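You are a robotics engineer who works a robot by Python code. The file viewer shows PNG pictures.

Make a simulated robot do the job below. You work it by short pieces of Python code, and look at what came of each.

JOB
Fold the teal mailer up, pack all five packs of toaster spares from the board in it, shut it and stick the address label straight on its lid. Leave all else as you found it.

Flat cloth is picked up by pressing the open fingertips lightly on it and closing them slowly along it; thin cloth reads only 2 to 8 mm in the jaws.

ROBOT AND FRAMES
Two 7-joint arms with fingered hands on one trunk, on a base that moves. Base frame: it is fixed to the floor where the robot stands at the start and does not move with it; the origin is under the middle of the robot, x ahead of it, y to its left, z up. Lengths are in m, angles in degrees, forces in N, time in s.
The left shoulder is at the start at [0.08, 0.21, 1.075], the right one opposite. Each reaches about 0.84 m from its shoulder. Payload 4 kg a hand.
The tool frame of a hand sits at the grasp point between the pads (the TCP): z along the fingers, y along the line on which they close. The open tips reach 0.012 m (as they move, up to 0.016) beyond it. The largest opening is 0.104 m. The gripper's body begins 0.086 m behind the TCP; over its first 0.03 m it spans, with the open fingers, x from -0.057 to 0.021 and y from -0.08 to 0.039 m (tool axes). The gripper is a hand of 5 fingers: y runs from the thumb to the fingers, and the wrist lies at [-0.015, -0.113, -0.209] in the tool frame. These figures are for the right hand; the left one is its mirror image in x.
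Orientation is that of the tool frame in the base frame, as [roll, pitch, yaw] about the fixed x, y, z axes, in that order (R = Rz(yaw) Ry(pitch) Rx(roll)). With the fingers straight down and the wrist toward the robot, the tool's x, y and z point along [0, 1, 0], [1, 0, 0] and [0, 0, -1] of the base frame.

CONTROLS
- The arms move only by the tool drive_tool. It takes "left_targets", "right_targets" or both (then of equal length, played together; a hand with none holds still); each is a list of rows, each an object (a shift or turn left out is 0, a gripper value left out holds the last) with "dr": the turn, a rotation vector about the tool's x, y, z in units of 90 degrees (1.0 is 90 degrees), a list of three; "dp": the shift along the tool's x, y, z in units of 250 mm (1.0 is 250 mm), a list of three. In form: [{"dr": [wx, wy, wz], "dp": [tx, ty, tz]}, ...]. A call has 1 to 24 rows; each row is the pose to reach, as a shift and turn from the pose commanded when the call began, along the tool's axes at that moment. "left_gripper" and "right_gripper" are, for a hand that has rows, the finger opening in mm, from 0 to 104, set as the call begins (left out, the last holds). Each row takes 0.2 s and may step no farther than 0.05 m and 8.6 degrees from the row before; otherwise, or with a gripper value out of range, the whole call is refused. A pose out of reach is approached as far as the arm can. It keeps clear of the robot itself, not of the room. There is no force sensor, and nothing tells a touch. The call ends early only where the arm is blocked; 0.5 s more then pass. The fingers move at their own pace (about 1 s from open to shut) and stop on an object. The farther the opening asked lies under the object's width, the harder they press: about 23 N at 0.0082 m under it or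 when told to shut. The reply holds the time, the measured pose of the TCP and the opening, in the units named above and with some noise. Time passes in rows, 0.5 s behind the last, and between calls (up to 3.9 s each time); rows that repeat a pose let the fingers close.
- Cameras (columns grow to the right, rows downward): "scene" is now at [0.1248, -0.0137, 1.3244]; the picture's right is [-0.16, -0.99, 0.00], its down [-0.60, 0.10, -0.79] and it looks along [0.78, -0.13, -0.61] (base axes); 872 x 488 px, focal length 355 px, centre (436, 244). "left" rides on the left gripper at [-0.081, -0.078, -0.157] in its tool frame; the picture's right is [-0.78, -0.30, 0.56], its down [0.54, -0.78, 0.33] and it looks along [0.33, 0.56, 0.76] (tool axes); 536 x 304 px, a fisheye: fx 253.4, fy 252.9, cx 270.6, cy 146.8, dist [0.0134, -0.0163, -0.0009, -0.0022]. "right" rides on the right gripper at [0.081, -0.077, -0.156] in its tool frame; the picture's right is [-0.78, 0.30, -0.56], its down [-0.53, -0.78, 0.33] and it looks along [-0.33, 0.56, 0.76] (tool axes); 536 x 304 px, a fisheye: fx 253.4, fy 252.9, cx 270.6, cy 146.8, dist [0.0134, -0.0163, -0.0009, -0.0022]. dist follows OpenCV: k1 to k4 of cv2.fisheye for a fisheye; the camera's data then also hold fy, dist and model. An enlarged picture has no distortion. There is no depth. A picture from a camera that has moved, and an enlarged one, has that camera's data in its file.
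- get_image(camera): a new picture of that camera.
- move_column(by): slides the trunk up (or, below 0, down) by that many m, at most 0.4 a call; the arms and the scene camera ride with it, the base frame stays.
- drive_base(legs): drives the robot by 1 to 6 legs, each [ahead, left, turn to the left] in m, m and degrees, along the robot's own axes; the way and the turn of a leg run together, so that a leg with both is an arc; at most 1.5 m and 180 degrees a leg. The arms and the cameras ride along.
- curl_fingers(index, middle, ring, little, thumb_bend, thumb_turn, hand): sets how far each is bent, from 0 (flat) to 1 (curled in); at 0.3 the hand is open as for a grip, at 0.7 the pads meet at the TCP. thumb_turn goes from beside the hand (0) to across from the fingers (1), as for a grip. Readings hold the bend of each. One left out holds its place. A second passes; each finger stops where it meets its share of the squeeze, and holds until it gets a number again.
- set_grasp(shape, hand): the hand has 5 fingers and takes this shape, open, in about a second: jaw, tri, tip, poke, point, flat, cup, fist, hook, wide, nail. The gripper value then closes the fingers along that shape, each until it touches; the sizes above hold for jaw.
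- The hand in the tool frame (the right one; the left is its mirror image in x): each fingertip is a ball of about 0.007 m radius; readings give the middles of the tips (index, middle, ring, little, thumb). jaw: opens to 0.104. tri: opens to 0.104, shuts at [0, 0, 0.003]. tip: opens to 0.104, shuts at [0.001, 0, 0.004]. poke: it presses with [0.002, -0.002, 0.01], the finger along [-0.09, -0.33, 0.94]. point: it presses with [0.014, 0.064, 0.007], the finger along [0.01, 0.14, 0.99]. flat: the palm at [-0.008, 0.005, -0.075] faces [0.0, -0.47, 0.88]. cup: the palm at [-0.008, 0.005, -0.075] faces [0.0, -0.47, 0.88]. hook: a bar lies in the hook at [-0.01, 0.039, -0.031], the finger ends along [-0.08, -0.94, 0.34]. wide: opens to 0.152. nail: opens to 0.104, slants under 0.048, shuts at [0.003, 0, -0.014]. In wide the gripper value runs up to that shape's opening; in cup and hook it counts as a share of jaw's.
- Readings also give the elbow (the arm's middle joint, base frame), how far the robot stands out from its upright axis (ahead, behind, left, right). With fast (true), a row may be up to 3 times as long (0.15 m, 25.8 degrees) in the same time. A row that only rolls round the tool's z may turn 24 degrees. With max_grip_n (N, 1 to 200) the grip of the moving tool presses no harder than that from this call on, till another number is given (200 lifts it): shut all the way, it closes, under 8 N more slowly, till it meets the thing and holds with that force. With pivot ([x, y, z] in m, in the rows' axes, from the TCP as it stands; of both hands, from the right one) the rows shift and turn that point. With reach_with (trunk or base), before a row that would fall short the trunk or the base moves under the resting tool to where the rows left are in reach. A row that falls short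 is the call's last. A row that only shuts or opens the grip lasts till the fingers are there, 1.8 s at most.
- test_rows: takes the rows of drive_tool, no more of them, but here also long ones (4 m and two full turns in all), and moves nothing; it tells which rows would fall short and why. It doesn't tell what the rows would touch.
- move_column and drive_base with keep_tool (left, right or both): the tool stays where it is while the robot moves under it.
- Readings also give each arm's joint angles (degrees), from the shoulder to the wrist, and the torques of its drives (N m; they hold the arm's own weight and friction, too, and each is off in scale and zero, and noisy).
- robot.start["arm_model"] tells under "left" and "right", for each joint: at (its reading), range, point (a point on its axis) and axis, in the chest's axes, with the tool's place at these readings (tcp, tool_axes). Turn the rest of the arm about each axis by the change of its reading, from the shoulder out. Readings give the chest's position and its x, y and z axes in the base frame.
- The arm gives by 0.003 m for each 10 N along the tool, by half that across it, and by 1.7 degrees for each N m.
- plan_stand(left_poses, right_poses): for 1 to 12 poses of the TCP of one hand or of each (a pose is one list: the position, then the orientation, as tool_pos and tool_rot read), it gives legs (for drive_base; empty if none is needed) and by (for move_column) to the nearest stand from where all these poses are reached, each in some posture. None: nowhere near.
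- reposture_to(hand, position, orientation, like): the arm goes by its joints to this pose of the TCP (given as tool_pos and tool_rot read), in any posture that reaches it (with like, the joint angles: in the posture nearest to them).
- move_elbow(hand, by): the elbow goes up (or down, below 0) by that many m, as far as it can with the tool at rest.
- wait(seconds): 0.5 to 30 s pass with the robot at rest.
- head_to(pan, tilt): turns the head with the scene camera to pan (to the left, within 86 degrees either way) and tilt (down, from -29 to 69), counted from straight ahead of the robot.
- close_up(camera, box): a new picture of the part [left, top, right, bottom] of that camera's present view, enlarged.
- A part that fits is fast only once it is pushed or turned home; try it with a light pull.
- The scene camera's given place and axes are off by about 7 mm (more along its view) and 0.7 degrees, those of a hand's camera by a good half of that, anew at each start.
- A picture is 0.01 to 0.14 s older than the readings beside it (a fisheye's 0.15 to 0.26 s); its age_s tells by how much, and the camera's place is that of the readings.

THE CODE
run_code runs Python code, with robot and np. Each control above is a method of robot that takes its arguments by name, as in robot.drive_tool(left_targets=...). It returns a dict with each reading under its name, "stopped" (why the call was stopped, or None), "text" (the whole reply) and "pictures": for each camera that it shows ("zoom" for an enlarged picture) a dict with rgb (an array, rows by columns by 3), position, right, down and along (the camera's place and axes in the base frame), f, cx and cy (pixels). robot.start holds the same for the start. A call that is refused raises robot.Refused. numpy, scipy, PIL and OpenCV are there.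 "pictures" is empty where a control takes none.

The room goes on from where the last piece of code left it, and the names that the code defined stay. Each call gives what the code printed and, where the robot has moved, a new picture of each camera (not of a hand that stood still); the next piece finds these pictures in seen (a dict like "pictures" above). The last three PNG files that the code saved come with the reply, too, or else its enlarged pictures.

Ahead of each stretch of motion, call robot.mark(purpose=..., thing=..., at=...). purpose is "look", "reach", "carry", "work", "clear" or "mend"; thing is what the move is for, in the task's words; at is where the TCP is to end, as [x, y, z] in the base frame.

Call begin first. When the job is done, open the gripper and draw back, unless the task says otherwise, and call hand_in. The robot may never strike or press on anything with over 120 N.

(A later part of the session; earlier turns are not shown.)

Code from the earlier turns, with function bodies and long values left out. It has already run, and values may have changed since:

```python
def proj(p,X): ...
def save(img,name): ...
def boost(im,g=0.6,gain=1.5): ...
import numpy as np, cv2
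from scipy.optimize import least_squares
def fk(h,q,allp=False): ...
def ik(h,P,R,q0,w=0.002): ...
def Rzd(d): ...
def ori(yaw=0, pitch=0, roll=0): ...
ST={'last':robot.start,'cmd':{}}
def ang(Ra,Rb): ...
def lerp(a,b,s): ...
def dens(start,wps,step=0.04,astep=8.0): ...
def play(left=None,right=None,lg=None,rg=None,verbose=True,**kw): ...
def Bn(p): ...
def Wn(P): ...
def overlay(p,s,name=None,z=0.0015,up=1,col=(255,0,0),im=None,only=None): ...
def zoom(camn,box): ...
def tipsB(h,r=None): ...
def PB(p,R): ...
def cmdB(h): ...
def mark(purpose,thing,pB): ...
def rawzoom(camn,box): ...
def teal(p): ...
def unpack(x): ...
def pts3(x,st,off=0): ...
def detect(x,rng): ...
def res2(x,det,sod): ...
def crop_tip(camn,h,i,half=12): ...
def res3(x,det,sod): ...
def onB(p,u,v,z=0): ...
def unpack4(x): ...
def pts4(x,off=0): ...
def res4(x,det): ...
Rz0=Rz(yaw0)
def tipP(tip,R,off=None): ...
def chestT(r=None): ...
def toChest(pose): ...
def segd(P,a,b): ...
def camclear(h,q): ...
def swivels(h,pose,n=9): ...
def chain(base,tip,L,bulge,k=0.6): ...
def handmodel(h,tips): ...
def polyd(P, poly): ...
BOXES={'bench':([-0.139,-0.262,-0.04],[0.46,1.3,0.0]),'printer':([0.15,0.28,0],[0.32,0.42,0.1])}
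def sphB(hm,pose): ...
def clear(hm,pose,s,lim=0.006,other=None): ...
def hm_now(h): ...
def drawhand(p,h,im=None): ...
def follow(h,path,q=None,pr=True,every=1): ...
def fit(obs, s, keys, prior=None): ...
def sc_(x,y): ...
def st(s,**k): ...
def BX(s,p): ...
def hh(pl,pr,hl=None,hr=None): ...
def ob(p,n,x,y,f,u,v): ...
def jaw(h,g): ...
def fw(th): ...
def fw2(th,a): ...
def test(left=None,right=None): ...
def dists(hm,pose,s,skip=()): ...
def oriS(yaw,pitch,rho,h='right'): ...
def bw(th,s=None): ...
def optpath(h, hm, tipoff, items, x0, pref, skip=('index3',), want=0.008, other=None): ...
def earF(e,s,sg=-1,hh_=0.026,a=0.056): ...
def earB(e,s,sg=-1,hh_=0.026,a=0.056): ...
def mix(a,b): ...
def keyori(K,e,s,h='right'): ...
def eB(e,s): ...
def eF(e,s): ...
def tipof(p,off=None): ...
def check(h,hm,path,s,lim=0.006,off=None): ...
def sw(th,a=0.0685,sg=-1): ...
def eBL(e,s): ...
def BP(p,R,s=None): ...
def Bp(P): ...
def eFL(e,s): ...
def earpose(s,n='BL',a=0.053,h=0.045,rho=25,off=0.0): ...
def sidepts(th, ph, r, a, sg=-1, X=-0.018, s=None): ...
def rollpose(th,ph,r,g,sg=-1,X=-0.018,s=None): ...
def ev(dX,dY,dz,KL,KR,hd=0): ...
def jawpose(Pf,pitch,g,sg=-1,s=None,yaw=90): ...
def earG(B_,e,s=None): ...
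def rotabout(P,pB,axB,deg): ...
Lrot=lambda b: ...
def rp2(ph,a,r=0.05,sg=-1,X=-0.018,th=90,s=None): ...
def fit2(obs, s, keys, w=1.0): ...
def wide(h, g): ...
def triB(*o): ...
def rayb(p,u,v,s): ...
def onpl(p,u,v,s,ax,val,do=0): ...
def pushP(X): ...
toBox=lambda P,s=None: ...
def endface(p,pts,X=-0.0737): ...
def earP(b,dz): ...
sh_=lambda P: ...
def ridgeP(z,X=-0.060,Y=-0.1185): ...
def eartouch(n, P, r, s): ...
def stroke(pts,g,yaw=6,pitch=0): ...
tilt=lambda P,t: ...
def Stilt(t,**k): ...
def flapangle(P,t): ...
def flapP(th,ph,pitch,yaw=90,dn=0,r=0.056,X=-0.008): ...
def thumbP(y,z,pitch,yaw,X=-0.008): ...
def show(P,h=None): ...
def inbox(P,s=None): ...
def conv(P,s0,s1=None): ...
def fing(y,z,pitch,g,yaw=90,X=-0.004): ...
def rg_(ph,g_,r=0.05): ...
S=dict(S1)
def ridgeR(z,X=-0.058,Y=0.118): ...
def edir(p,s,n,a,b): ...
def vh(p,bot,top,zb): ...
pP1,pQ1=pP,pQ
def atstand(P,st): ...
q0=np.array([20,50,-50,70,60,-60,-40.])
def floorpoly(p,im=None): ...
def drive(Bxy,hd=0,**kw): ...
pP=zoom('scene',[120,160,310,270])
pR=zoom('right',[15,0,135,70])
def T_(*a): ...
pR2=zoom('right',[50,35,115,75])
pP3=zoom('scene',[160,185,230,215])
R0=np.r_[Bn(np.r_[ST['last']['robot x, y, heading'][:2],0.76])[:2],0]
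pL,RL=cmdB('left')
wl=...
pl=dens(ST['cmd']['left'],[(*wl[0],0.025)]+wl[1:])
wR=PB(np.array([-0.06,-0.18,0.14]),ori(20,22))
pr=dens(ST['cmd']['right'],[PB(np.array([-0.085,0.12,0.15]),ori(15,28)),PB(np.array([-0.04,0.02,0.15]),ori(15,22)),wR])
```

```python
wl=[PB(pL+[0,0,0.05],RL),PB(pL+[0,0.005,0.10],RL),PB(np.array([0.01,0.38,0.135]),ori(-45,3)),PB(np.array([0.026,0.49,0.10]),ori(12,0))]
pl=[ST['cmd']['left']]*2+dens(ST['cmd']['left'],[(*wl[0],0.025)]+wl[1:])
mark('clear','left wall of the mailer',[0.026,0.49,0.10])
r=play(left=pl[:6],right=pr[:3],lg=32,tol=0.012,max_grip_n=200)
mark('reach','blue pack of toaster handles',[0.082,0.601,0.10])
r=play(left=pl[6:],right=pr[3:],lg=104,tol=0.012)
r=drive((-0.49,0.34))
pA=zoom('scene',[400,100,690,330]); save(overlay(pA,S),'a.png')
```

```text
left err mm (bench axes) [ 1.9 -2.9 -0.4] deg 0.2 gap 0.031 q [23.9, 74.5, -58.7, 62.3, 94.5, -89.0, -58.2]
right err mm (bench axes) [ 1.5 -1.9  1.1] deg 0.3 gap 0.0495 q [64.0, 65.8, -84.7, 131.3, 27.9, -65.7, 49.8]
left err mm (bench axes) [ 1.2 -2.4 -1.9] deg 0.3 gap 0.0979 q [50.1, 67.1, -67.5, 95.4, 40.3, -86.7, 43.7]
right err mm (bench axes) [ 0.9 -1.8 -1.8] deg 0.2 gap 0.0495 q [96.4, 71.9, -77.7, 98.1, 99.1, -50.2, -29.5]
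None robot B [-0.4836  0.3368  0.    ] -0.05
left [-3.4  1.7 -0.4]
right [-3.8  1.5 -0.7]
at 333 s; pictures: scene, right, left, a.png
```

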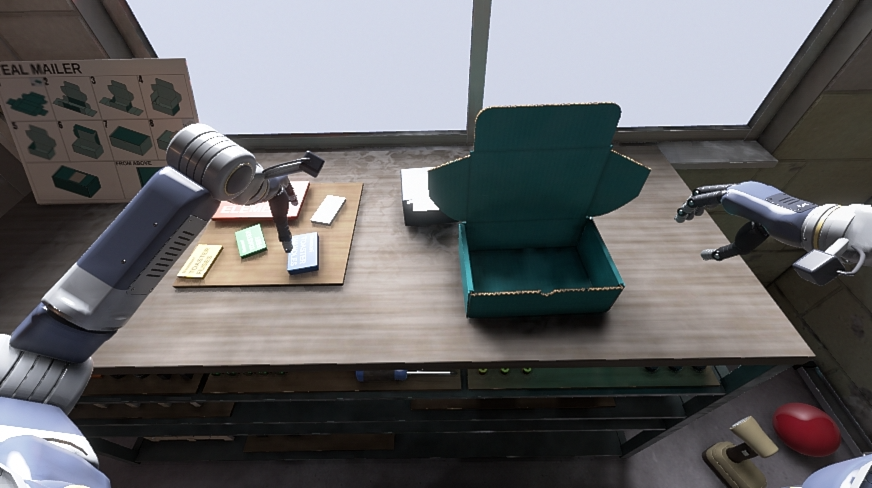

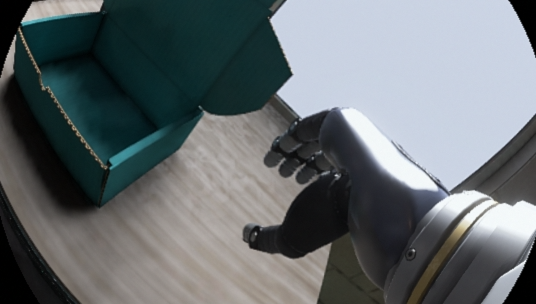

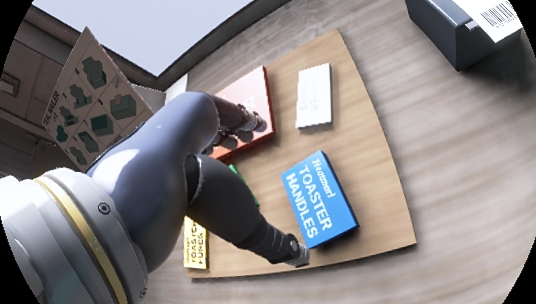

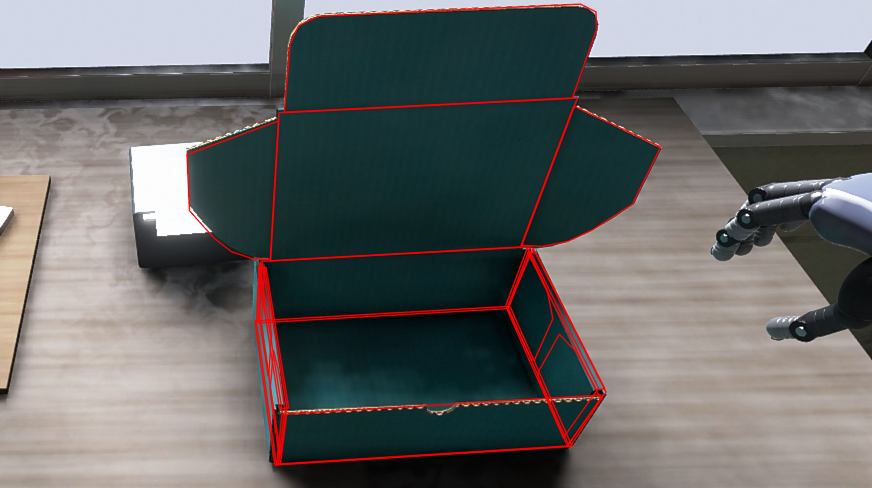

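```python
for h in ('left','right'): ST['cmd'][h]=(ST['cmd'][h][0]+Rz0@np.array([-0.0036,0.0016,0]),ST['cmd'][h][1])
pP2=zoom('scene',[165,175,370,290]); save(pP2['rgb'],'a.png')
pL2_=zoom('left',[230,40,400,270]); save(pL2_['rgb'],'b.png')
pBx=zoom('scene',[440,205,640,325]); save(boost(pBx['rgb']),'c.png')
print(pL2_['rgb'].shape)
```

```text
(536, 536, 3)
at 336 s; pictures: a.png, b.png, c.png
```

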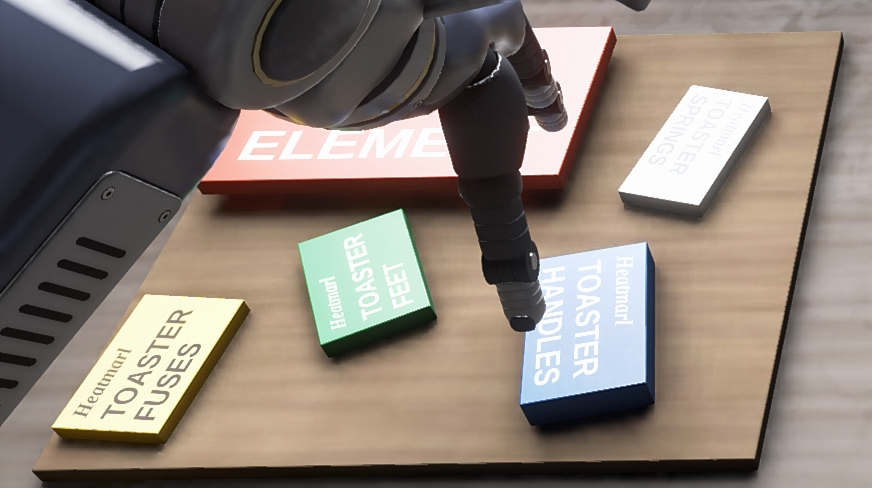

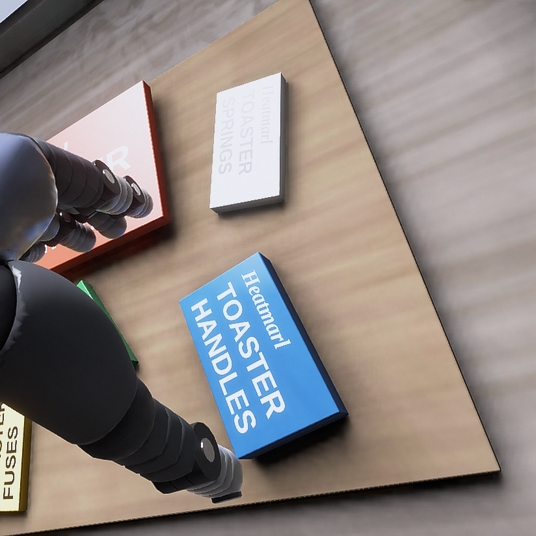

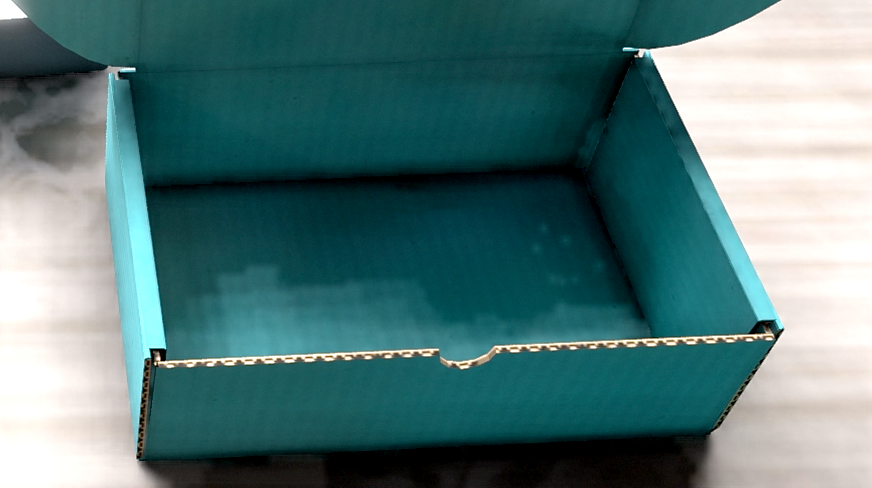

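```python
def cub(v,i,top=True,z0=0.008):
    cx,cy,yw,L,Wd,H=v[:6]; sx,sy=[(-1,1),(-1,-1),(1,-1),(1,1)][i]
    return np.r_[np.array([cx,cy])+Rzd(yw)[:2,:2]@[sx*L/2,sy*Wd/2],z0+(H if top else 0)]
OB={'blue':[(pP1,0,1,358,388),(pP1,1,1,474,372),(pP1,2,1,533,257),(pP1,3,1,425,273),(pP1,0,0,380,408),(pP1,1,0,495,390),(pP1,2,0,552,278),(pP2,0,1,520,405),(pP2,1,1,646,382),(pP2,2,1,647,242),(pP2,0,0,530,426),(pP2,1,0,655,403),(pL2_,0,1,238,459),(pL2_,1,1,340,411),(pL2_,2,1,259,251),(pL2_,3,1,179,301)],
'white':[(pP1,0,1,540,217),(pP1,1,1,604,229),(pP1,2,1,708,140),(pP1,3,1,650,130),(pP1,1,0,612,239),(pP1,2,0,717,151),(pP2,0,1,618,190),(pP2,1,1,698,205),(pP2,2,1,767,97),(pP2,3,1,692,85),(pP2,0,0,623,204),(pP2,1,0,702,218),(pL2_,0,1,210,208),(pL2_,1,1,279,194),(pL2_,2,1,281,72),(pL2_,3,1,217,93)],
'green':[(pP1,0,1,218,342),(pP1,1,1,328,310),(pP1,2,1,342,232),(pP1,3,1,239,260),(pP1,0,0,230,354),(pP1,1,0,341,322),(pP1,2,0,355,245),(pP2,0,1,321,344),(pP2,1,1,431,304),(pP2,2,1,402,208),(pP2,3,1,298,243),(pP2,0,0,329,359),(pP2,1,0,437,319),(pP,0,1,340,343),(pP,2,1,436,213),(pP,3,1,328,248)],
'yellow':[(pP1,1,1,44,415),(pP1,2,1,172,307),(pP1,3,1,88,304),(pP1,1,0,54,424),(pP1,2,0,182,316),(pP2,0,1,52,427),(pP2,1,1,158,433),(pP2,2,1,244,299),(pP2,3,1,143,294),(pP2,0,0,60,438),(pP2,1,0,164,445),(pP,0,1,64,424),(pP,1,1,171,428),(pP,2,1,268,302),(pP,3,1,167,297)],
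'red':[(pP1,0,1,165,209),(pP1,1,1,482,203),(pP1,2,1,593,81),(pP1,3,1,303,87),(pP1,0,0,176,221),(pP1,1,0,491,215),(pP1,2,0,602,93),(pP,0,1,228,187),(pP,2,1,663,37),(pP,3,1,330,44),(pP,0,0,236,201),(pP2,0,1,197,182),(pP2,1,1,559,174),(pP2,2,1,612,27),(pP2,1,0,563,189),(pL2_,1,1,163,216),(pL2_,2,1,143,80),(pL2_,1,0,171,222)]}
G0={'blue':[0.082,0.601,12,0.09,0.054,0.015],'white':[0.21,0.577,-14,0.085,0.044,0.008],'green':[0.12,0.72,28,0.074,0.049,0.009],'yellow':[0.066,0.797,-4,0.08,0.049,0.007],'red':[0.24,0.733,0,0.119,0.184,0.009]}
names=list(OB); pics=[pP1,pP,pP2,pL2_]
def f(x):
    r=[]; off=x[32:].reshape(-1,2)
    for k,n in enumerate(names):
        v=x[6*k:6*k+6]
        for p,i,t,u,w in OB[n]:
            P=Wn(cub(v,i,t,x[31] if n=='red' else x[30])); j=[a is p for a in pics].index(True); sc=1000*((P[0]-p['position'])@p['along'])/p['f']
            r+=list((proj(p,P)[0]-[u,w])*sc+off[j])
    return np.r_[r,off.ravel()*np.repeat([0.3,0.3,1,1.5],2),(x[30]-0.008)*1000]
o=least_squares(f,sum([G0[n] for n in names],[])+[0.008,0.016]+[0]*8,x_scale=[.001,.001,1,.001,.001,.001]*5+[.001]*2+[1]*8)
PK={n:o.x[6*k:6*k+6] for k,n in enumerate(names)}
for n in names: print(n,np.round(PK[n],4))
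print(np.round(o.x[30:],4),'rms',np.sqrt(np.mean(o.fun**2)),np.abs(o.fun).max())
obs=[ob(pBx,'R',-0.0785,-0.204,-1,783,330),ob(pBx,'R',-0.0785,-0.1245,-1,716,429),ob(pBx,'F',-0.1555,-0.1215,0,773,337),ob(pBx,'R',0.0785,-0.204,-1,650,53),
ob(pBx,'L',-0.0785,0.204,-1,145,359),ob(pBx,'L',-0.0785,0.1245,-1,136,458),ob(pBx,'F',-0.1555,0.1215,0,157,364),ob(pBx,'L',0.0785,0.204,-1,109,73),ob(pBx,'B',0.158,0.1215,0,118,69),ob(pBx,'B',0.158,-0.1215,0,641,49)]
S=fit2(obs,S,['x','y','yaw','F','B'],w=5)
```

```text
blue [ 0.0818  0.6012 12.0708  0.0893  0.0546  0.0154]
white [  0.2097   0.5773 -14.7997   0.0846   0.0443   0.0083]
green [ 0.1189  0.7201 27.85    0.074   0.0495  0.0094]
yellow [ 0.0681  0.8024 -4.9641  0.0797  0.0497  0.0069]
red [ 0.2369  0.7303 -0.0119  0.1192  0.1838  0.0087]
[ 0.0087  0.0171  0.3092 -0.2651  0.2845 -0.2734  0.5561 -0.0668 -0.4572  0.1241] rms 0.4094485962830604 1.5035419251021314
{'x': 0.0204, 'y': 0.1665, 'yaw': 1.9131, 'F': 88.2519, 'B': 88.7961} res mm [ 0.4 -0.9 -0.8  2.  -0.2 -0.  -0.  -1.1  0.1 -1.1 -0.1  0.9  0.   0.1  0.6 -0.   0.8  0.5 -0.8 -0.2] off [-0.  -0.1]
at 336 s; pictures: none, as the robot has not moved
```

```python
print(np.round(ST['last']['left_fingertips'],4))
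def smooth(start,wps,step=0.045,astep=7.5,rad=0.03):
    # rounded polyline through the waypoints, evenly timed
    P=[start]+[(np.array(w[0],float),w[1]) for w in wps]; fine=[P[0]]
    for i in range(1,len(P)):
        a,b=P[i-1],P[i]
        if i<len(P)-1:
            c=P[i+1]; t0=1-min(0.45,rad/max(1e-6,np.linalg.norm(b[0]-a[0]))); t1=min(0.45,rad/max(1e-6,np.linalg.norm(c[0]-b[0])))
            A,C=lerp(a,b,t0),lerp(b,c,t1); s0=fine[-1]
            fine+=[lerp(s0,A,t) for t in np.linspace(0,1,21)[1:]]+[lerp(lerp(A,b,t),lerp(b,C,t),t) for t in np.linspace(0,1,21)[1:]]
        else:
            s0=fine[-1]; fine+=[lerp(s0,b,t) for t in np.linspace(0,1,41)[1:]]
    d=np.r_[0,np.cumsum([max(np.linalg.norm(b[0]-a[0])/step,ang(a[1],b[1])/astep) for a,b in zip(fine[:-1],fine[1:])])]
    D=d[-1]; ss=[0.55] if D>2.2 else []; e=[D-0.75,D-0.25,D] if D>2.2 else [D]
    s0=ss[-1] if ss else 0; n=max(1,int(np.ceil(e[0]-s0))); ss+=list(np.linspace(s0,e[0],n+1)[1:])+e[1:]
    out=[]
    for s in ss:
        k=min(np.searchsorted(d,s,side='right')-1,len(fine)-2); out.append(lerp(fine[k],fine[k+1],min(1,(s-d[k])/max(1e-9,d[k+1]-d[k]))))
    return out
def gpose(n,z,pitch=0):
    v=PK[n]; R=ori(v[2],pitch); return PB(np.r_[v[:2],z]-0.001*R[:,0],R)
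G1=gpose('blue',0.0205)
pth=smooth(ST['cmd']['left'],[gpose('blue',0.06),G1])
mark('reach','blue pack of toaster handles',Bn(G1[0]))
r=play(left=pth,tol=0.008)
print(np.round(tipsB('left'),4))
pL=zoom('left',[170,70,370,290]); save(pL['rgb'],'b.png')
```

```text
[[-0.0061  0.0597  0.0039]
 [ 0.0111  0.0587  0.004 ]
 [ 0.0276  0.0598  0.0003]
 [ 0.043   0.0547 -0.018 ]
 [-0.0005 -0.0585  0.0005]]
left err mm (bench axes) [-0.4  0.7  0.2] deg 0.4 gap 0.0979 q [52.7, 57.6, -75.1, 93.2, 31.9, -77.3, 43.5]
[[0.1412 0.6073 0.0166]
 [0.1367 0.624  0.0166]
 [0.1344 0.6403 0.0204]
 [0.1278 0.6543 0.0393]
 [0.0245 0.5883 0.0204]]
at 338 s; pictures: scene, left, b.png
```

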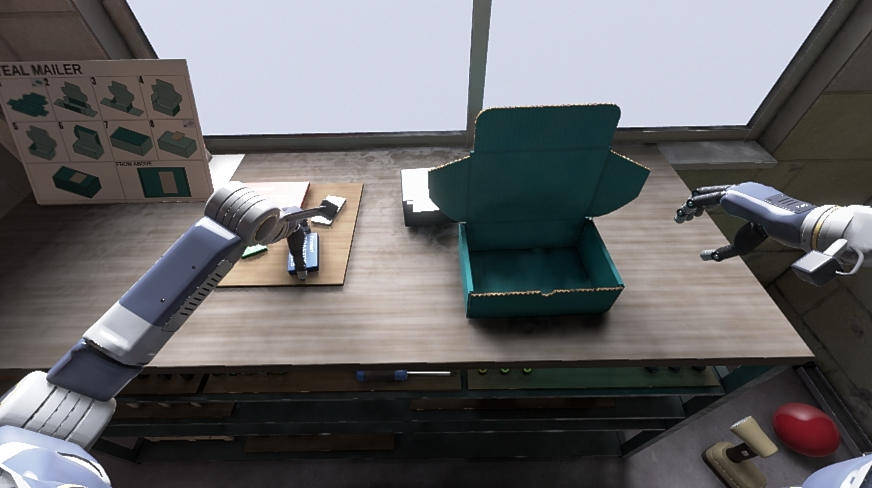

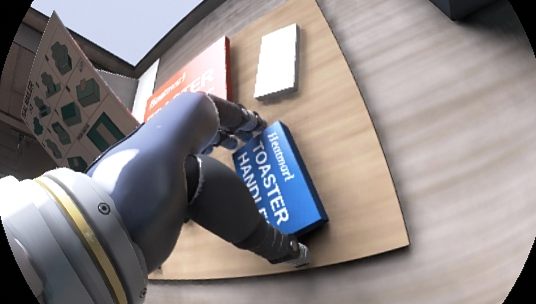

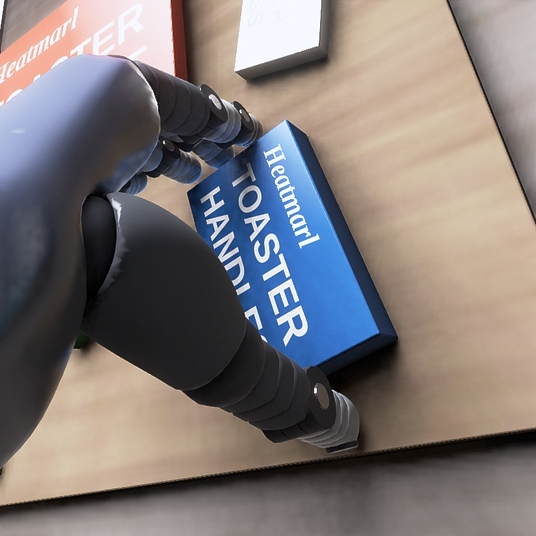

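```python
def bpose(X,Y,z,pitch=0,yaw=0): return PB(*BP(np.array([X,Y,z]),ori(yaw,pitch)))
def carry(start,tgt,pitch=0,zc=0.118):
    p0,R0_=Bp(start); q,_=inbox(tgt)
    return smooth(start,[PB(np.r_[p0[:2],0.07],R0_),PB(np.array([min(p0[0],0.06)*0.5+0.005,0.46,zc]),ori(5,pitch)),bpose(q[0]-0.008,0.16,zc,pitch),bpose(q[0]-0.002,q[1],zc-0.004,pitch),tgt],rad=0.028)
T1=bpose(-0.002,-0.042,0.0153)
pc=carry(G1,T1); print(len(pc))
check('left',jaw('left',89),pc,S,0.008,off=False); follow('left',pc,every=4); test(left=pc)
mark('reach','blue pack of toaster handles',Bn(G1[0]))
r=play(left=[G1],lg=78,max_grip_n=12)
print(np.round(tipsB('left'),4))
```

```text
16
left 13 [0.019 0.124 0.049] F:thumb2:5
left 14 [0.02  0.124 0.027] F:thumb2:4
left 15 [0.02  0.124 0.015] base:middle3:1 F:thumb2:4 B:middle1:8 bench:middle3:4
0 [ 52.  63. -75.  93.  36. -78.  45.] e0 cam0.116 elbow [-0.26  0.77  0.17]
4 [ 38.  87. -85. 104.  53. -83.  72.] e0 cam0.116 elbow [-0.18  0.74  0.3 ]
8 [  6.  95. -92.  91.  58. -86.  89.] e0 cam0.116 elbow [-0.11  0.6   0.34]
12 [-26.  91. -94.  54.  56. -83.  85.] e0 cam0.116 elbow [-0.13  0.43  0.32]
15 [-27.  81. -93.  51.  47. -78.  87.] e0 cam0.116 elbow [-0.13  0.43  0.27]
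every row is in reach
left fingertips at the last pose, as now bent (base frame): [[0.711, 0.145, 0.77], [0.703, 0.159, 0.769], [0.695, 0.174, 0.773], [0.684, 0.185, 0.792], [0.607, 0.09, 0.772]]
left err mm (bench axes) [-0.5  0.7  0.1] deg 0.4 gap 0.0862 q [52.7, 57.6, -75.1, 93.2, 31.9, -77.3, 43.5]
[[0.1313 0.6068 0.0168]
 [0.1288 0.6227 0.0169]
 [0.1255 0.6388 0.0206]
 [0.1177 0.6525 0.0346]
 [0.032  0.5902 0.0182]]
at 339 s; pictures: scene, left
```

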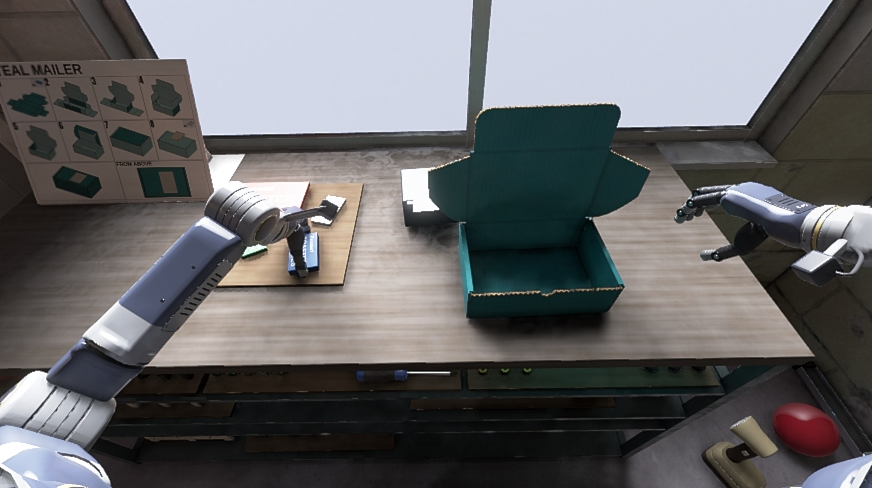

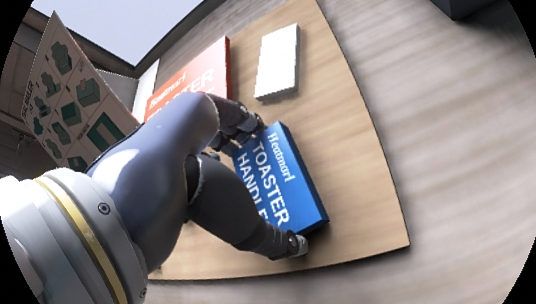

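```python
T1=bpose(0.0,-0.042,0.0153); pc=carry(G1,T1)
mark('carry','blue pack of toaster handles',Bn(T1[0]))
r=play(left=pc,tol=0.008)
print([np.round(toBox(t),4) for t in tipsB('left')])
pR=zoom('right',[0,0,220,200]); save(drawhand(pR,'left',boost(pR['rgb'])),'c.png')
pA=zoom('scene',[440,170,640,325]); save(boost(pA['rgb']),'a.png')
```

```text
left err mm (bench axes) [2.1 0.2 0.2] deg 0.3 gap 0.0852 q [-27.9, 71.5, -72.9, 51.0, 28.6, -83.4, 79.6]
[array([ 0.052 , -0.0466,  0.0122]), array([ 0.0526, -0.0307,  0.0113]), array([ 0.0514, -0.0155,  0.0159]), array([0.0495, 0.001 , 0.0296]), array([-0.0469, -0.041 ,  0.0119])]
at 343 s; pictures: scene, left, c.png, a.png
```

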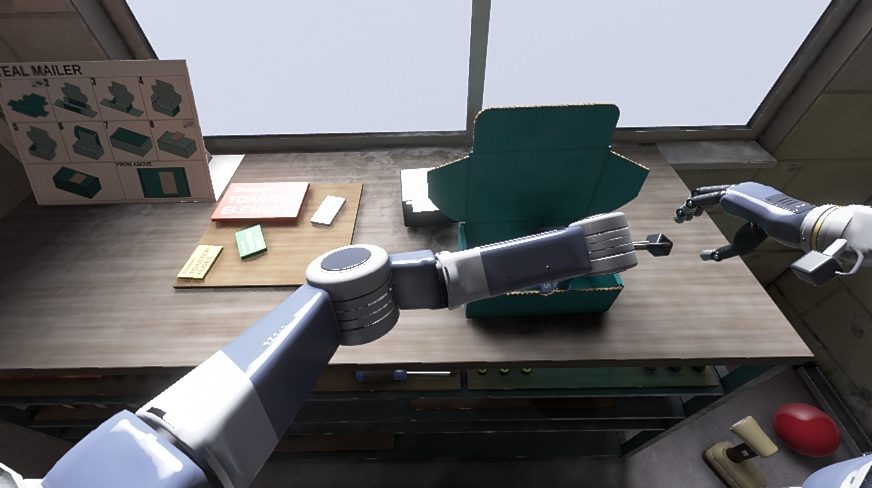

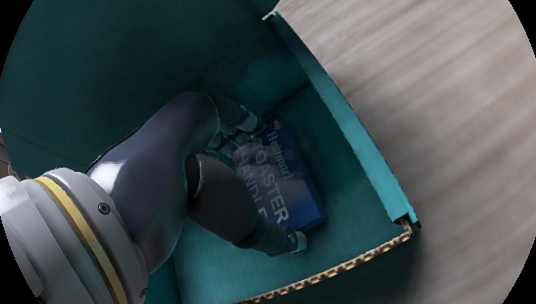

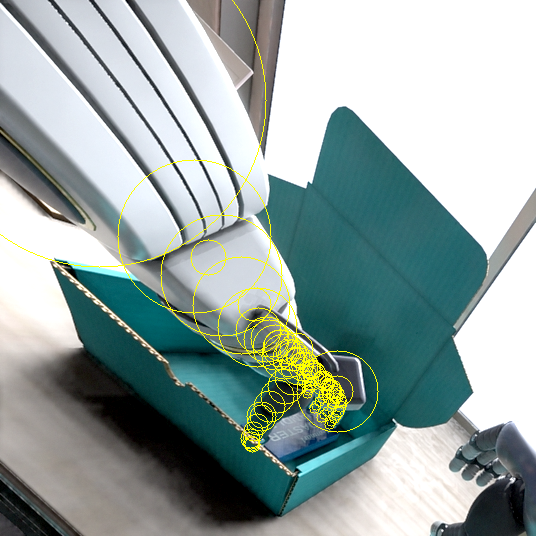

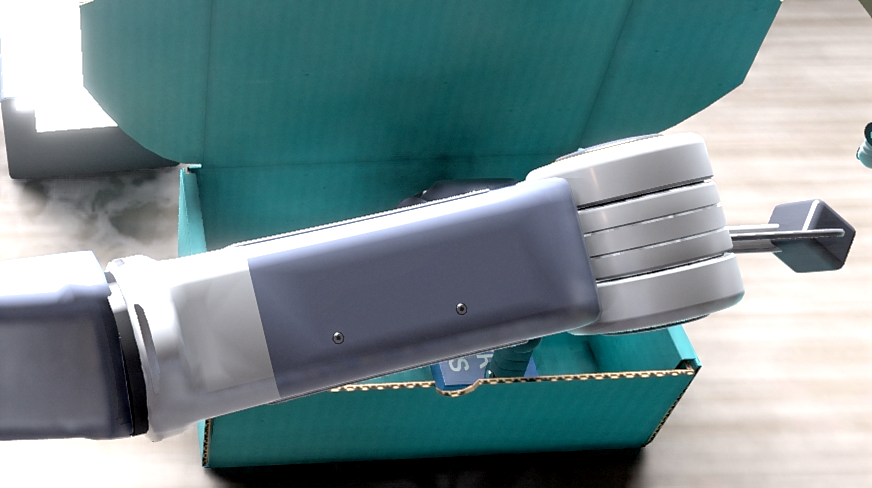

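```python
def back(start,tgt,zc=0.108):
    q,_=inbox(start); p1,R1=Bp(tgt)
    return smooth(start,[bpose(q[0]-0.001,q[1],zc),bpose(q[0]-0.010,0.16,zc+0.004),PB(np.array([min(p1[0],0.1)*0.4+0.005,0.47,zc]),ori(0,0)),(tgt[0]+[0,0,0.05],tgt[1]),tgt],rad=0.028)
G2=gpose('white',0.0183,1.0); pb=back(T1,G2)
check('left',jaw('left',97),pb,S,0.004,off=False); test(left=pb)
mark('clear','blue pack of toaster handles',Bn(pb[3][0]))
r=play(left=[T1],lg=97,verbose=False)
mark('reach','white pack of toaster springs',Bn(G2[0]))
r=play(left=pb,tol=0.008)
print(np.round(tipsB('left'),4))
pL=zoom('left',[170,70,370,290]); save(pL['rgb'],'b.png')
```

```text
every row is in reach
left fingertips at the last pose, as now bent (base frame): [[0.658, 0.613, 0.774], [0.654, 0.63, 0.774], [0.65, 0.645, 0.778], [0.643, 0.66, 0.792], [0.561, 0.596, 0.774]]
left err mm (bench axes) [3.1 2.8 1.6] deg 0.4 gap 0.096 q [33.0, 67.7, -64.9, 53.6, 57.6, -56.8, -0.7]
[[0.2641 0.5594 0.0173]
 [0.2686 0.576  0.0168]
 [0.2733 0.5907 0.0215]
 [0.2748 0.607  0.038 ]
 [0.1569 0.5937 0.0159]]
at 348 s; pictures: scene, left, b.png
```

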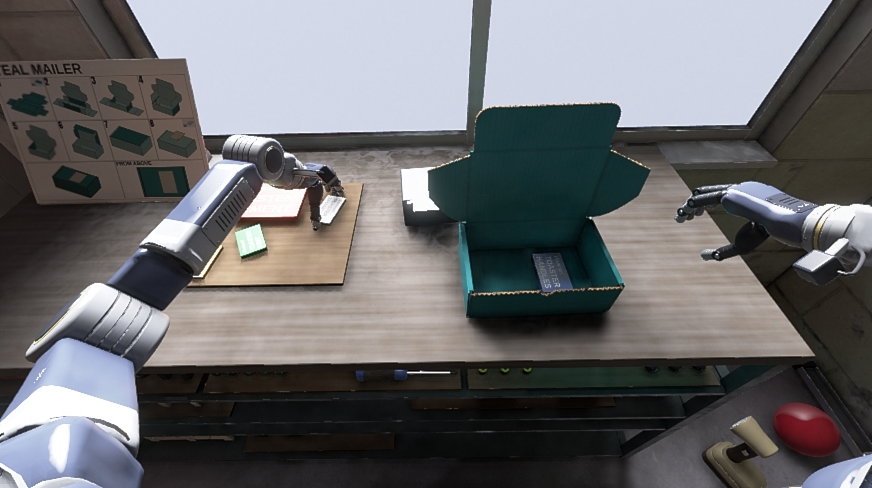

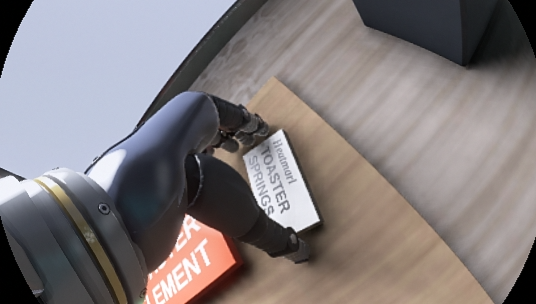

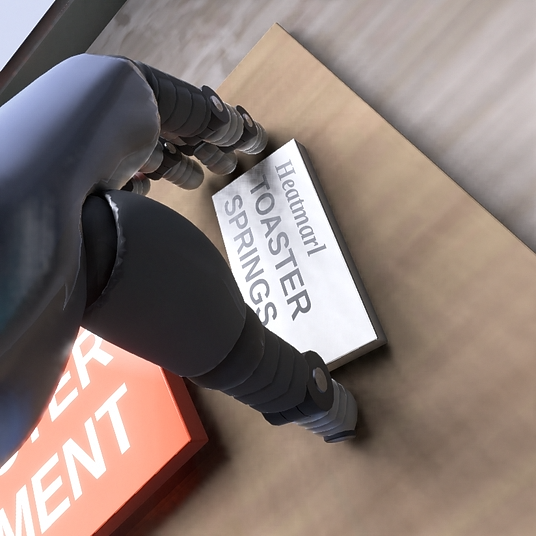

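```python
G2b=(G2[0]-[0,0,0.0008],G2[1])
r=play(left=[G2b],lg=73,max_grip_n=12)
print(np.round(tipsB('left'),4))
T2=bpose(0.0,0.042,0.0145,1.0); pc=carry(G2b,T2); print(len(pc))
check('left',jaw('left',85),pc,S,0.006,off=False); test(left=pc)
if 0.078<r['left_finger_gap']<0.088:
    mark('carry','white pack of toaster springs',Bn(T2[0]))
    r=play(left=pc[:2],tol=0.008)
    pL=zoom('left',[170,70,370,290]); save(pL['rgb'],'b.png')
```

```text
left err mm (bench axes) [1.8 2.7 2.6] deg 0.4 gap 0.0821 q [32.7, 68.1, -64.8, 53.0, 57.9, -57.5, -0.9]
[[0.2551 0.5614 0.0165]
 [0.2598 0.5779 0.0166]
 [0.2624 0.5932 0.0203]
 [0.266  0.6079 0.035 ]
 [0.1657 0.5915 0.0169]]
16
left 15 [0.019 0.209 0.014] base:thumb3:-0 F:thumb1:6 bench:thumb3:3
every row is in reach
left fingertips at the last pose, as now bent (base frame): [[0.66, 0.212, 0.769], [0.652, 0.227, 0.769], [0.642, 0.239, 0.773], [0.635, 0.253, 0.787], [0.575, 0.169, 0.769]]
left err mm (bench axes) [ 2.4  0.4 -0.3] deg 0.3 gap 0.0835 q [34.9, 71.1, -63.5, 62.9, 55.2, -65.5, 7.8]
at 350 s; pictures: scene, left, b.png
```

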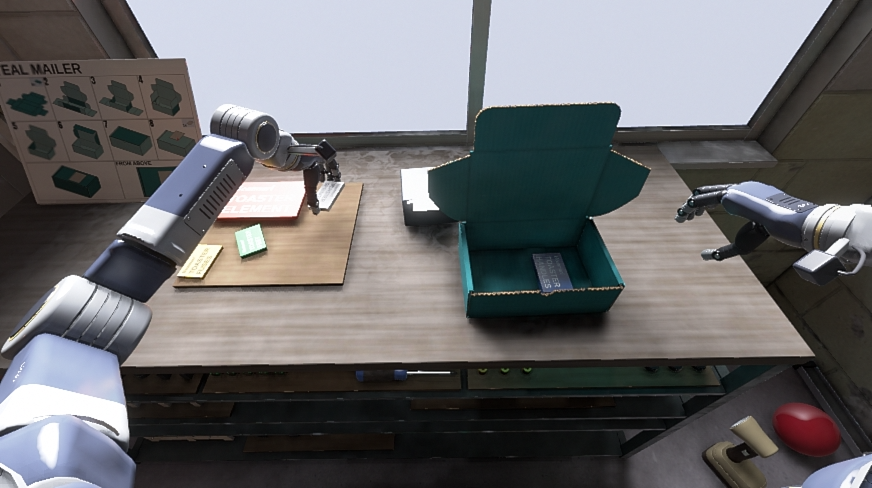

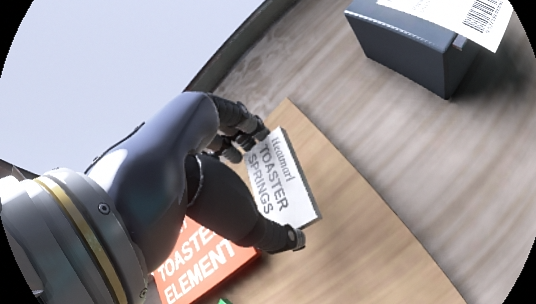

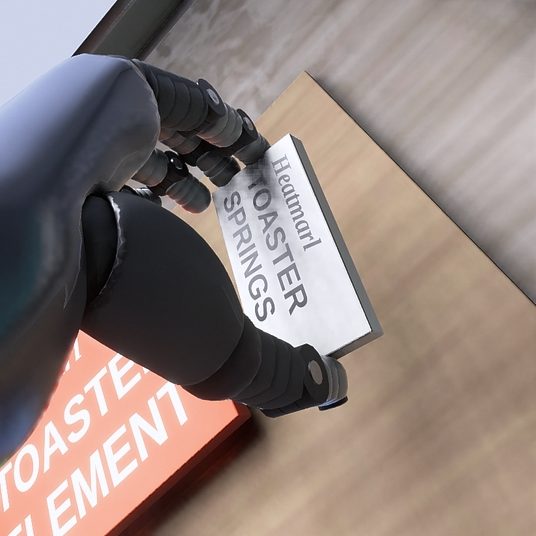

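```python
pLab1=zoom('left',[335,0,525,110])
r=play(left=pc[2:],tol=0.008)
print([np.round(toBox(t),4) for t in tipsB('left')])
G3=gpose('green',0.0195,1.0)
save(pLab1['rgb'],'b.png')
```

```text
left err mm (bench axes) [ 0.8  0.8 -0.3] deg 0.4 gap 0.0812 q [-10.2, 66.7, -76.9, 73.4, 26.6, -89.0, 80.5]
[array([0.0477, 0.0371, 0.0106]), array([0.0488, 0.0544, 0.011 ]), array([0.0438, 0.07  , 0.015 ]), array([0.0456, 0.0852, 0.0286]), array([-0.0462,  0.0437,  0.0108])]
at 353 s; pictures: scene, left, b.png
```

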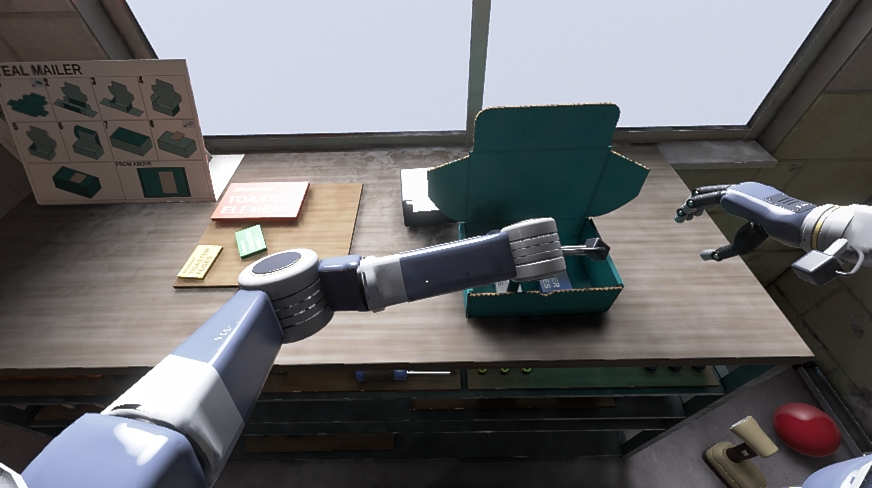

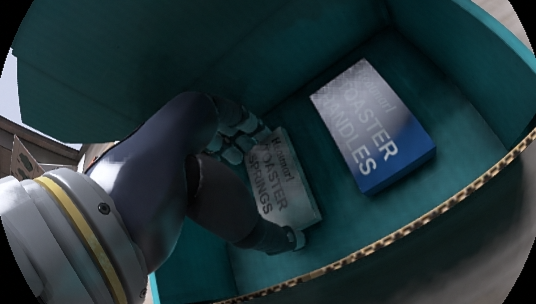

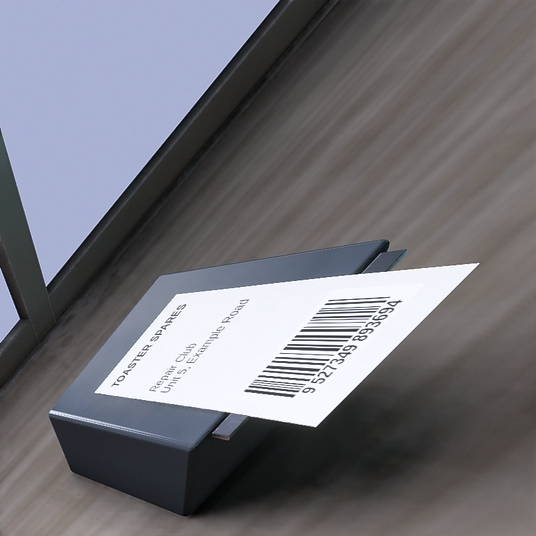

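```python
BOXES['red']=([0.1773,0.638,0.017],[0.2965,0.8222,0.026])
G3=gpose('green',0.0197,1.0); G3=(G3[0]-0.0015*G3[1][:,1],G3[1]); pb=back(T2,G3)
check('left',jaw('left',88),pb,S,0.004,off=False); test(left=pb)
mark('clear','white pack of toaster springs',Bn(pb[3][0]))
r=play(left=[T2],lg=92,verbose=False)
mark('reach','green pack of toaster feet',Bn(G3[0]))
r=play(left=pb[:4],tol=0.008,verbose=False)
r=play(left=pb[4:],lg=87,tol=0.008)
print(np.round(tipsB('left'),4))
pL=zoom('left',[170,70,370,290]); save(pL['rgb'],'b.png')
```

```text
left 16 [0.118 0.719 0.02 ] red:index3:1
every row is in reach
left fingertips at the last pose, as now bent (base frame): [[0.491, 0.724, 0.776], [0.477, 0.735, 0.776], [0.461, 0.739, 0.78], [0.45, 0.749, 0.793], [0.433, 0.65, 0.775]]
left err mm (bench axes) [-0.3  2.5  0.5] deg 0.2 gap 0.0882 q [55.2, 61.8, -70.9, 78.3, 31.7, -72.8, 44.6]
[[0.1663 0.7399 0.0172]
 [0.1576 0.7547 0.0164]
 [0.15   0.7694 0.0203]
 [0.1413 0.7812 0.0359]
 [0.0712 0.6966 0.016 ]]
at 358 s; pictures: scene, left, b.png
```

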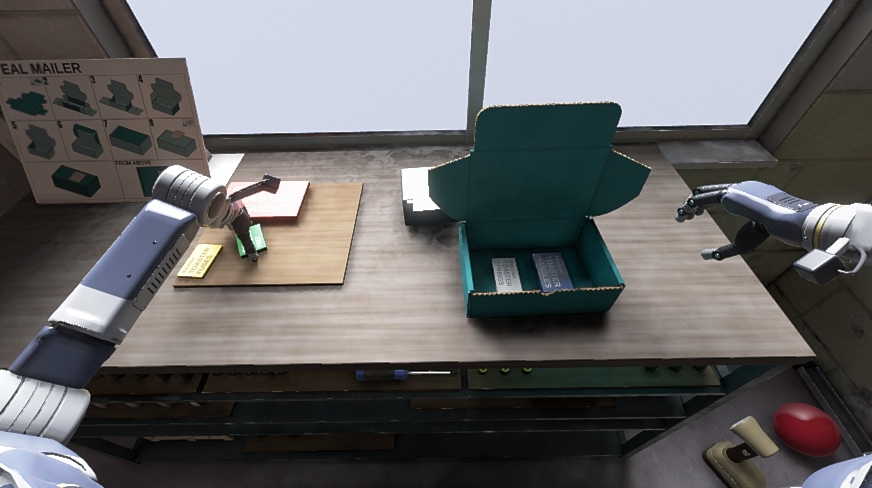

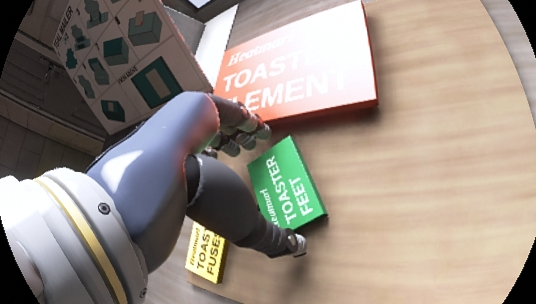

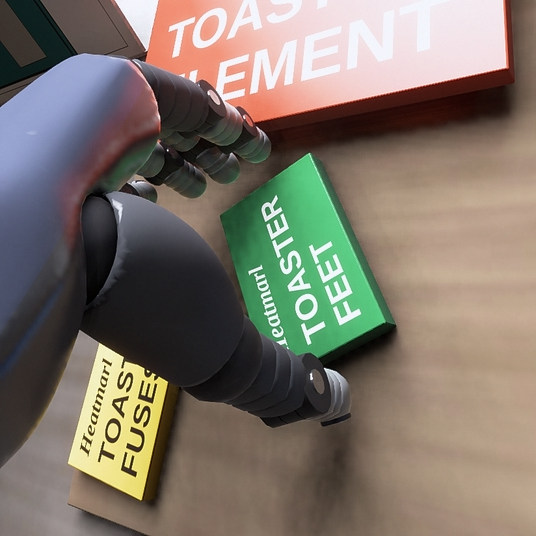

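```python
G3b=(G3[0]-[0,0,0.0005],G3[1])
r=play(left=[G3b],lg=62,max_grip_n=12)
print(np.round(tipsB('left'),4))
T3=bpose(0.0,0.042,0.0231,1.0); pc=carry(G3b,T3); print(len(pc))
check('left',jaw('left',74),pc,S,0.004,off=False); test(left=pc)
if 0.067<r['left_finger_gap']<0.078:
    mark('carry','green pack of toaster feet',Bn(T3[0]))
    r=play(left=pc,tol=0.008)
    print([np.round(toBox(t),4) for t in tipsB('left')])
    pL=zoom('left',[170,70,370,290]); save(boost(pL['rgb']),'b.png')
```

```text
left err mm (bench axes) [0.1 1.8 2. ] deg 0.3 gap 0.0745 q [55.0, 61.9, -70.8, 78.0, 32.0, -73.0, 44.5]
[[0.1597 0.7355 0.0176]
 [0.1513 0.7502 0.0179]
 [0.1422 0.7627 0.022 ]
 [0.1354 0.7768 0.0338]
 [0.0774 0.6999 0.0172]]
17
every row is in reach
left fingertips at the last pose, as now bent (base frame): [[0.657, 0.21, 0.778], [0.648, 0.225, 0.778], [0.639, 0.237, 0.782], [0.632, 0.251, 0.794], [0.578, 0.171, 0.777]]
left err mm (bench axes) [ 2.   0.6 -0.7] deg 0.4 gap 0.0708 q [-10.1, 68.1, -77.1, 74.1, 27.4, -89.9, 80.7]
[array([0.0435, 0.0366, 0.019 ]), array([0.0431, 0.0534, 0.0194]), array([0.0401, 0.0701, 0.0235]), array([0.0401, 0.0848, 0.0352]), array([-0.0406,  0.0434,  0.0185])]
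at 363 s; pictures: scene, left, b.png
```

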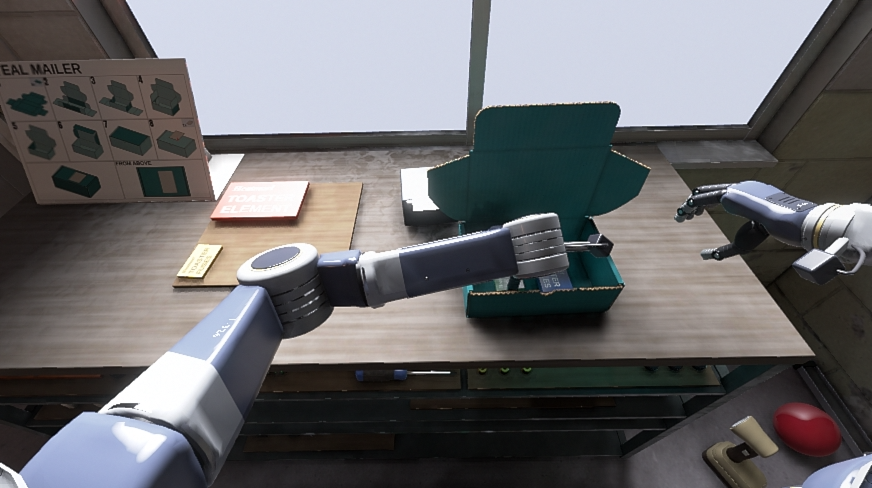

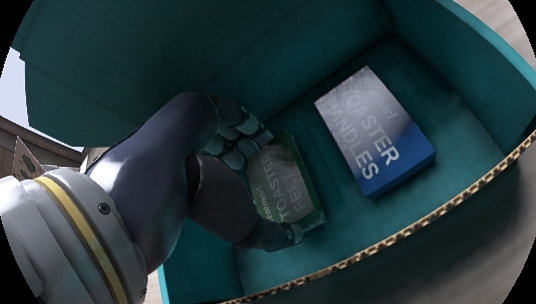

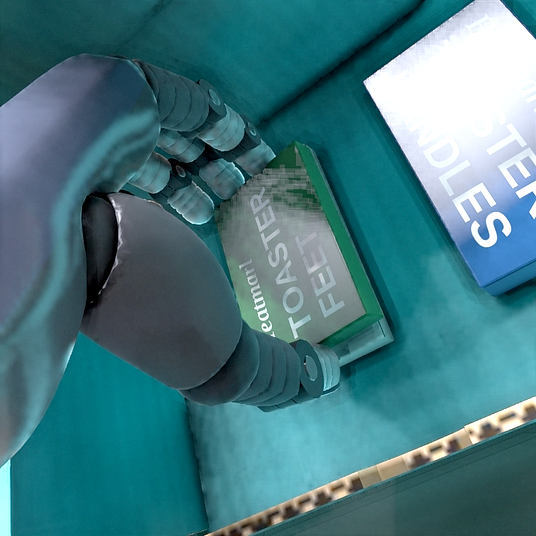

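```python
G4=gpose('yellow',0.0197,0.8); G4=(G4[0]+0.001*G4[1][:,1]-Rz0@np.array([0,0.002,0]),G4[1]); pb=back(T3,G4)
check('left',jaw('left',93),pb,S,0.004,off=False); test(left=pb)
mark('clear','green pack of toaster feet',Bn(pb[3][0]))
r=play(left=[T3],lg=82,verbose=False)
mark('reach','yellow pack of toaster fuses',Bn(G4[0]))
r=play(left=pb,lg=92,tol=0.008)
print(np.round(tipsB('left'),4))
pL=zoom('left',[170,70,370,290]); save(pL['rgb'],'b.png')
```

```text
every row is in reach
left fingertips at the last pose, as now bent (base frame): [[0.419, 0.747, 0.776], [0.412, 0.763, 0.776], [0.402, 0.776, 0.78], [0.397, 0.79, 0.792], [0.339, 0.72, 0.776]]
left err mm (bench axes) [1.4 1.4 0.7] deg 0.1 gap 0.0927 q [70.4, 60.8, -64.6, 72.2, 62.9, -65.1, -14.8]
[[0.1225 0.7902 0.0171]
 [0.1234 0.8065 0.0182]
 [0.1266 0.8232 0.0213]
 [0.1265 0.8394 0.0381]
 [0.0161 0.8053 0.0174]]
at 369 s; pictures: scene, left, b.png
```

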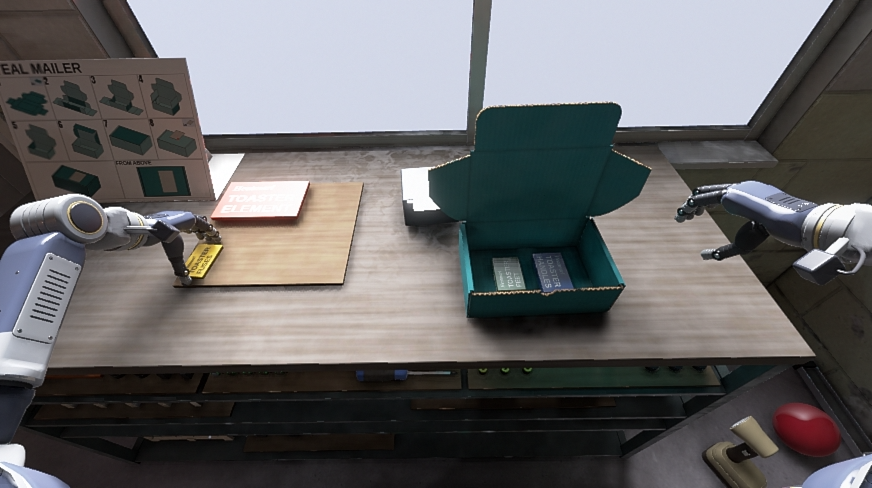

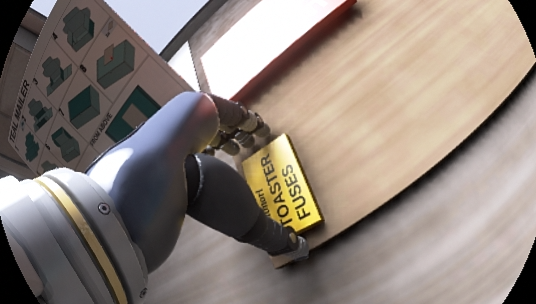

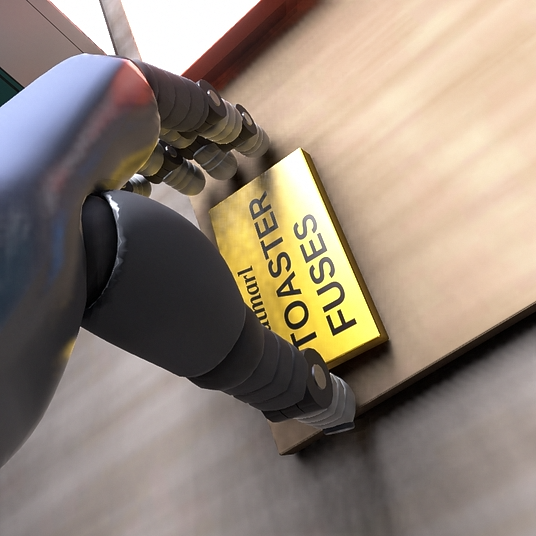

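```python
G4b=(G4[0]-[0,0,0.0015],G4[1])
r=play(left=[G4b],lg=68,max_grip_n=12)
print(np.round(tipsB('left'),4))
T4=bpose(0.0,-0.042,0.0302,0.8); pc=carry(G4b,T4); print(len(pc))
check('left',jaw('left',80),pc,S,0.004,off=False); test(left=pc)
if 0.072<r['left_finger_gap']<0.084:
    mark('carry','yellow pack of toaster fuses',Bn(T4[0]))
    r=play(left=pc[:2],tol=0.008)
    pL=zoom('left',[170,70,370,290]); save(pL['rgb'],'b.png')
```

```text
left err mm (bench axes) [0.9 1.2 1.7] deg 0.3 gap 0.0773 q [70.7, 61.3, -65.8, 72.1, 63.5, -64.4, -14.6]
[[0.1118 0.7905 0.0159]
 [0.1147 0.8069 0.0161]
 [0.1149 0.8238 0.0208]
 [0.1137 0.8385 0.0327]
 [0.0226 0.804  0.0169]]
20
every row is in reach
left fingertips at the last pose, as now bent (base frame): [[0.7, 0.138, 0.784], [0.692, 0.153, 0.784], [0.682, 0.165, 0.788], [0.673, 0.177, 0.8], [0.62, 0.096, 0.784]]
left err mm (bench axes) [1.2 0.5 0.7] deg 0.3 gap 0.076 q [69.8, 65.5, -63.4, 78.7, 63.1, -71.1, -6.4]
at 371 s; pictures: scene, left, b.png
```

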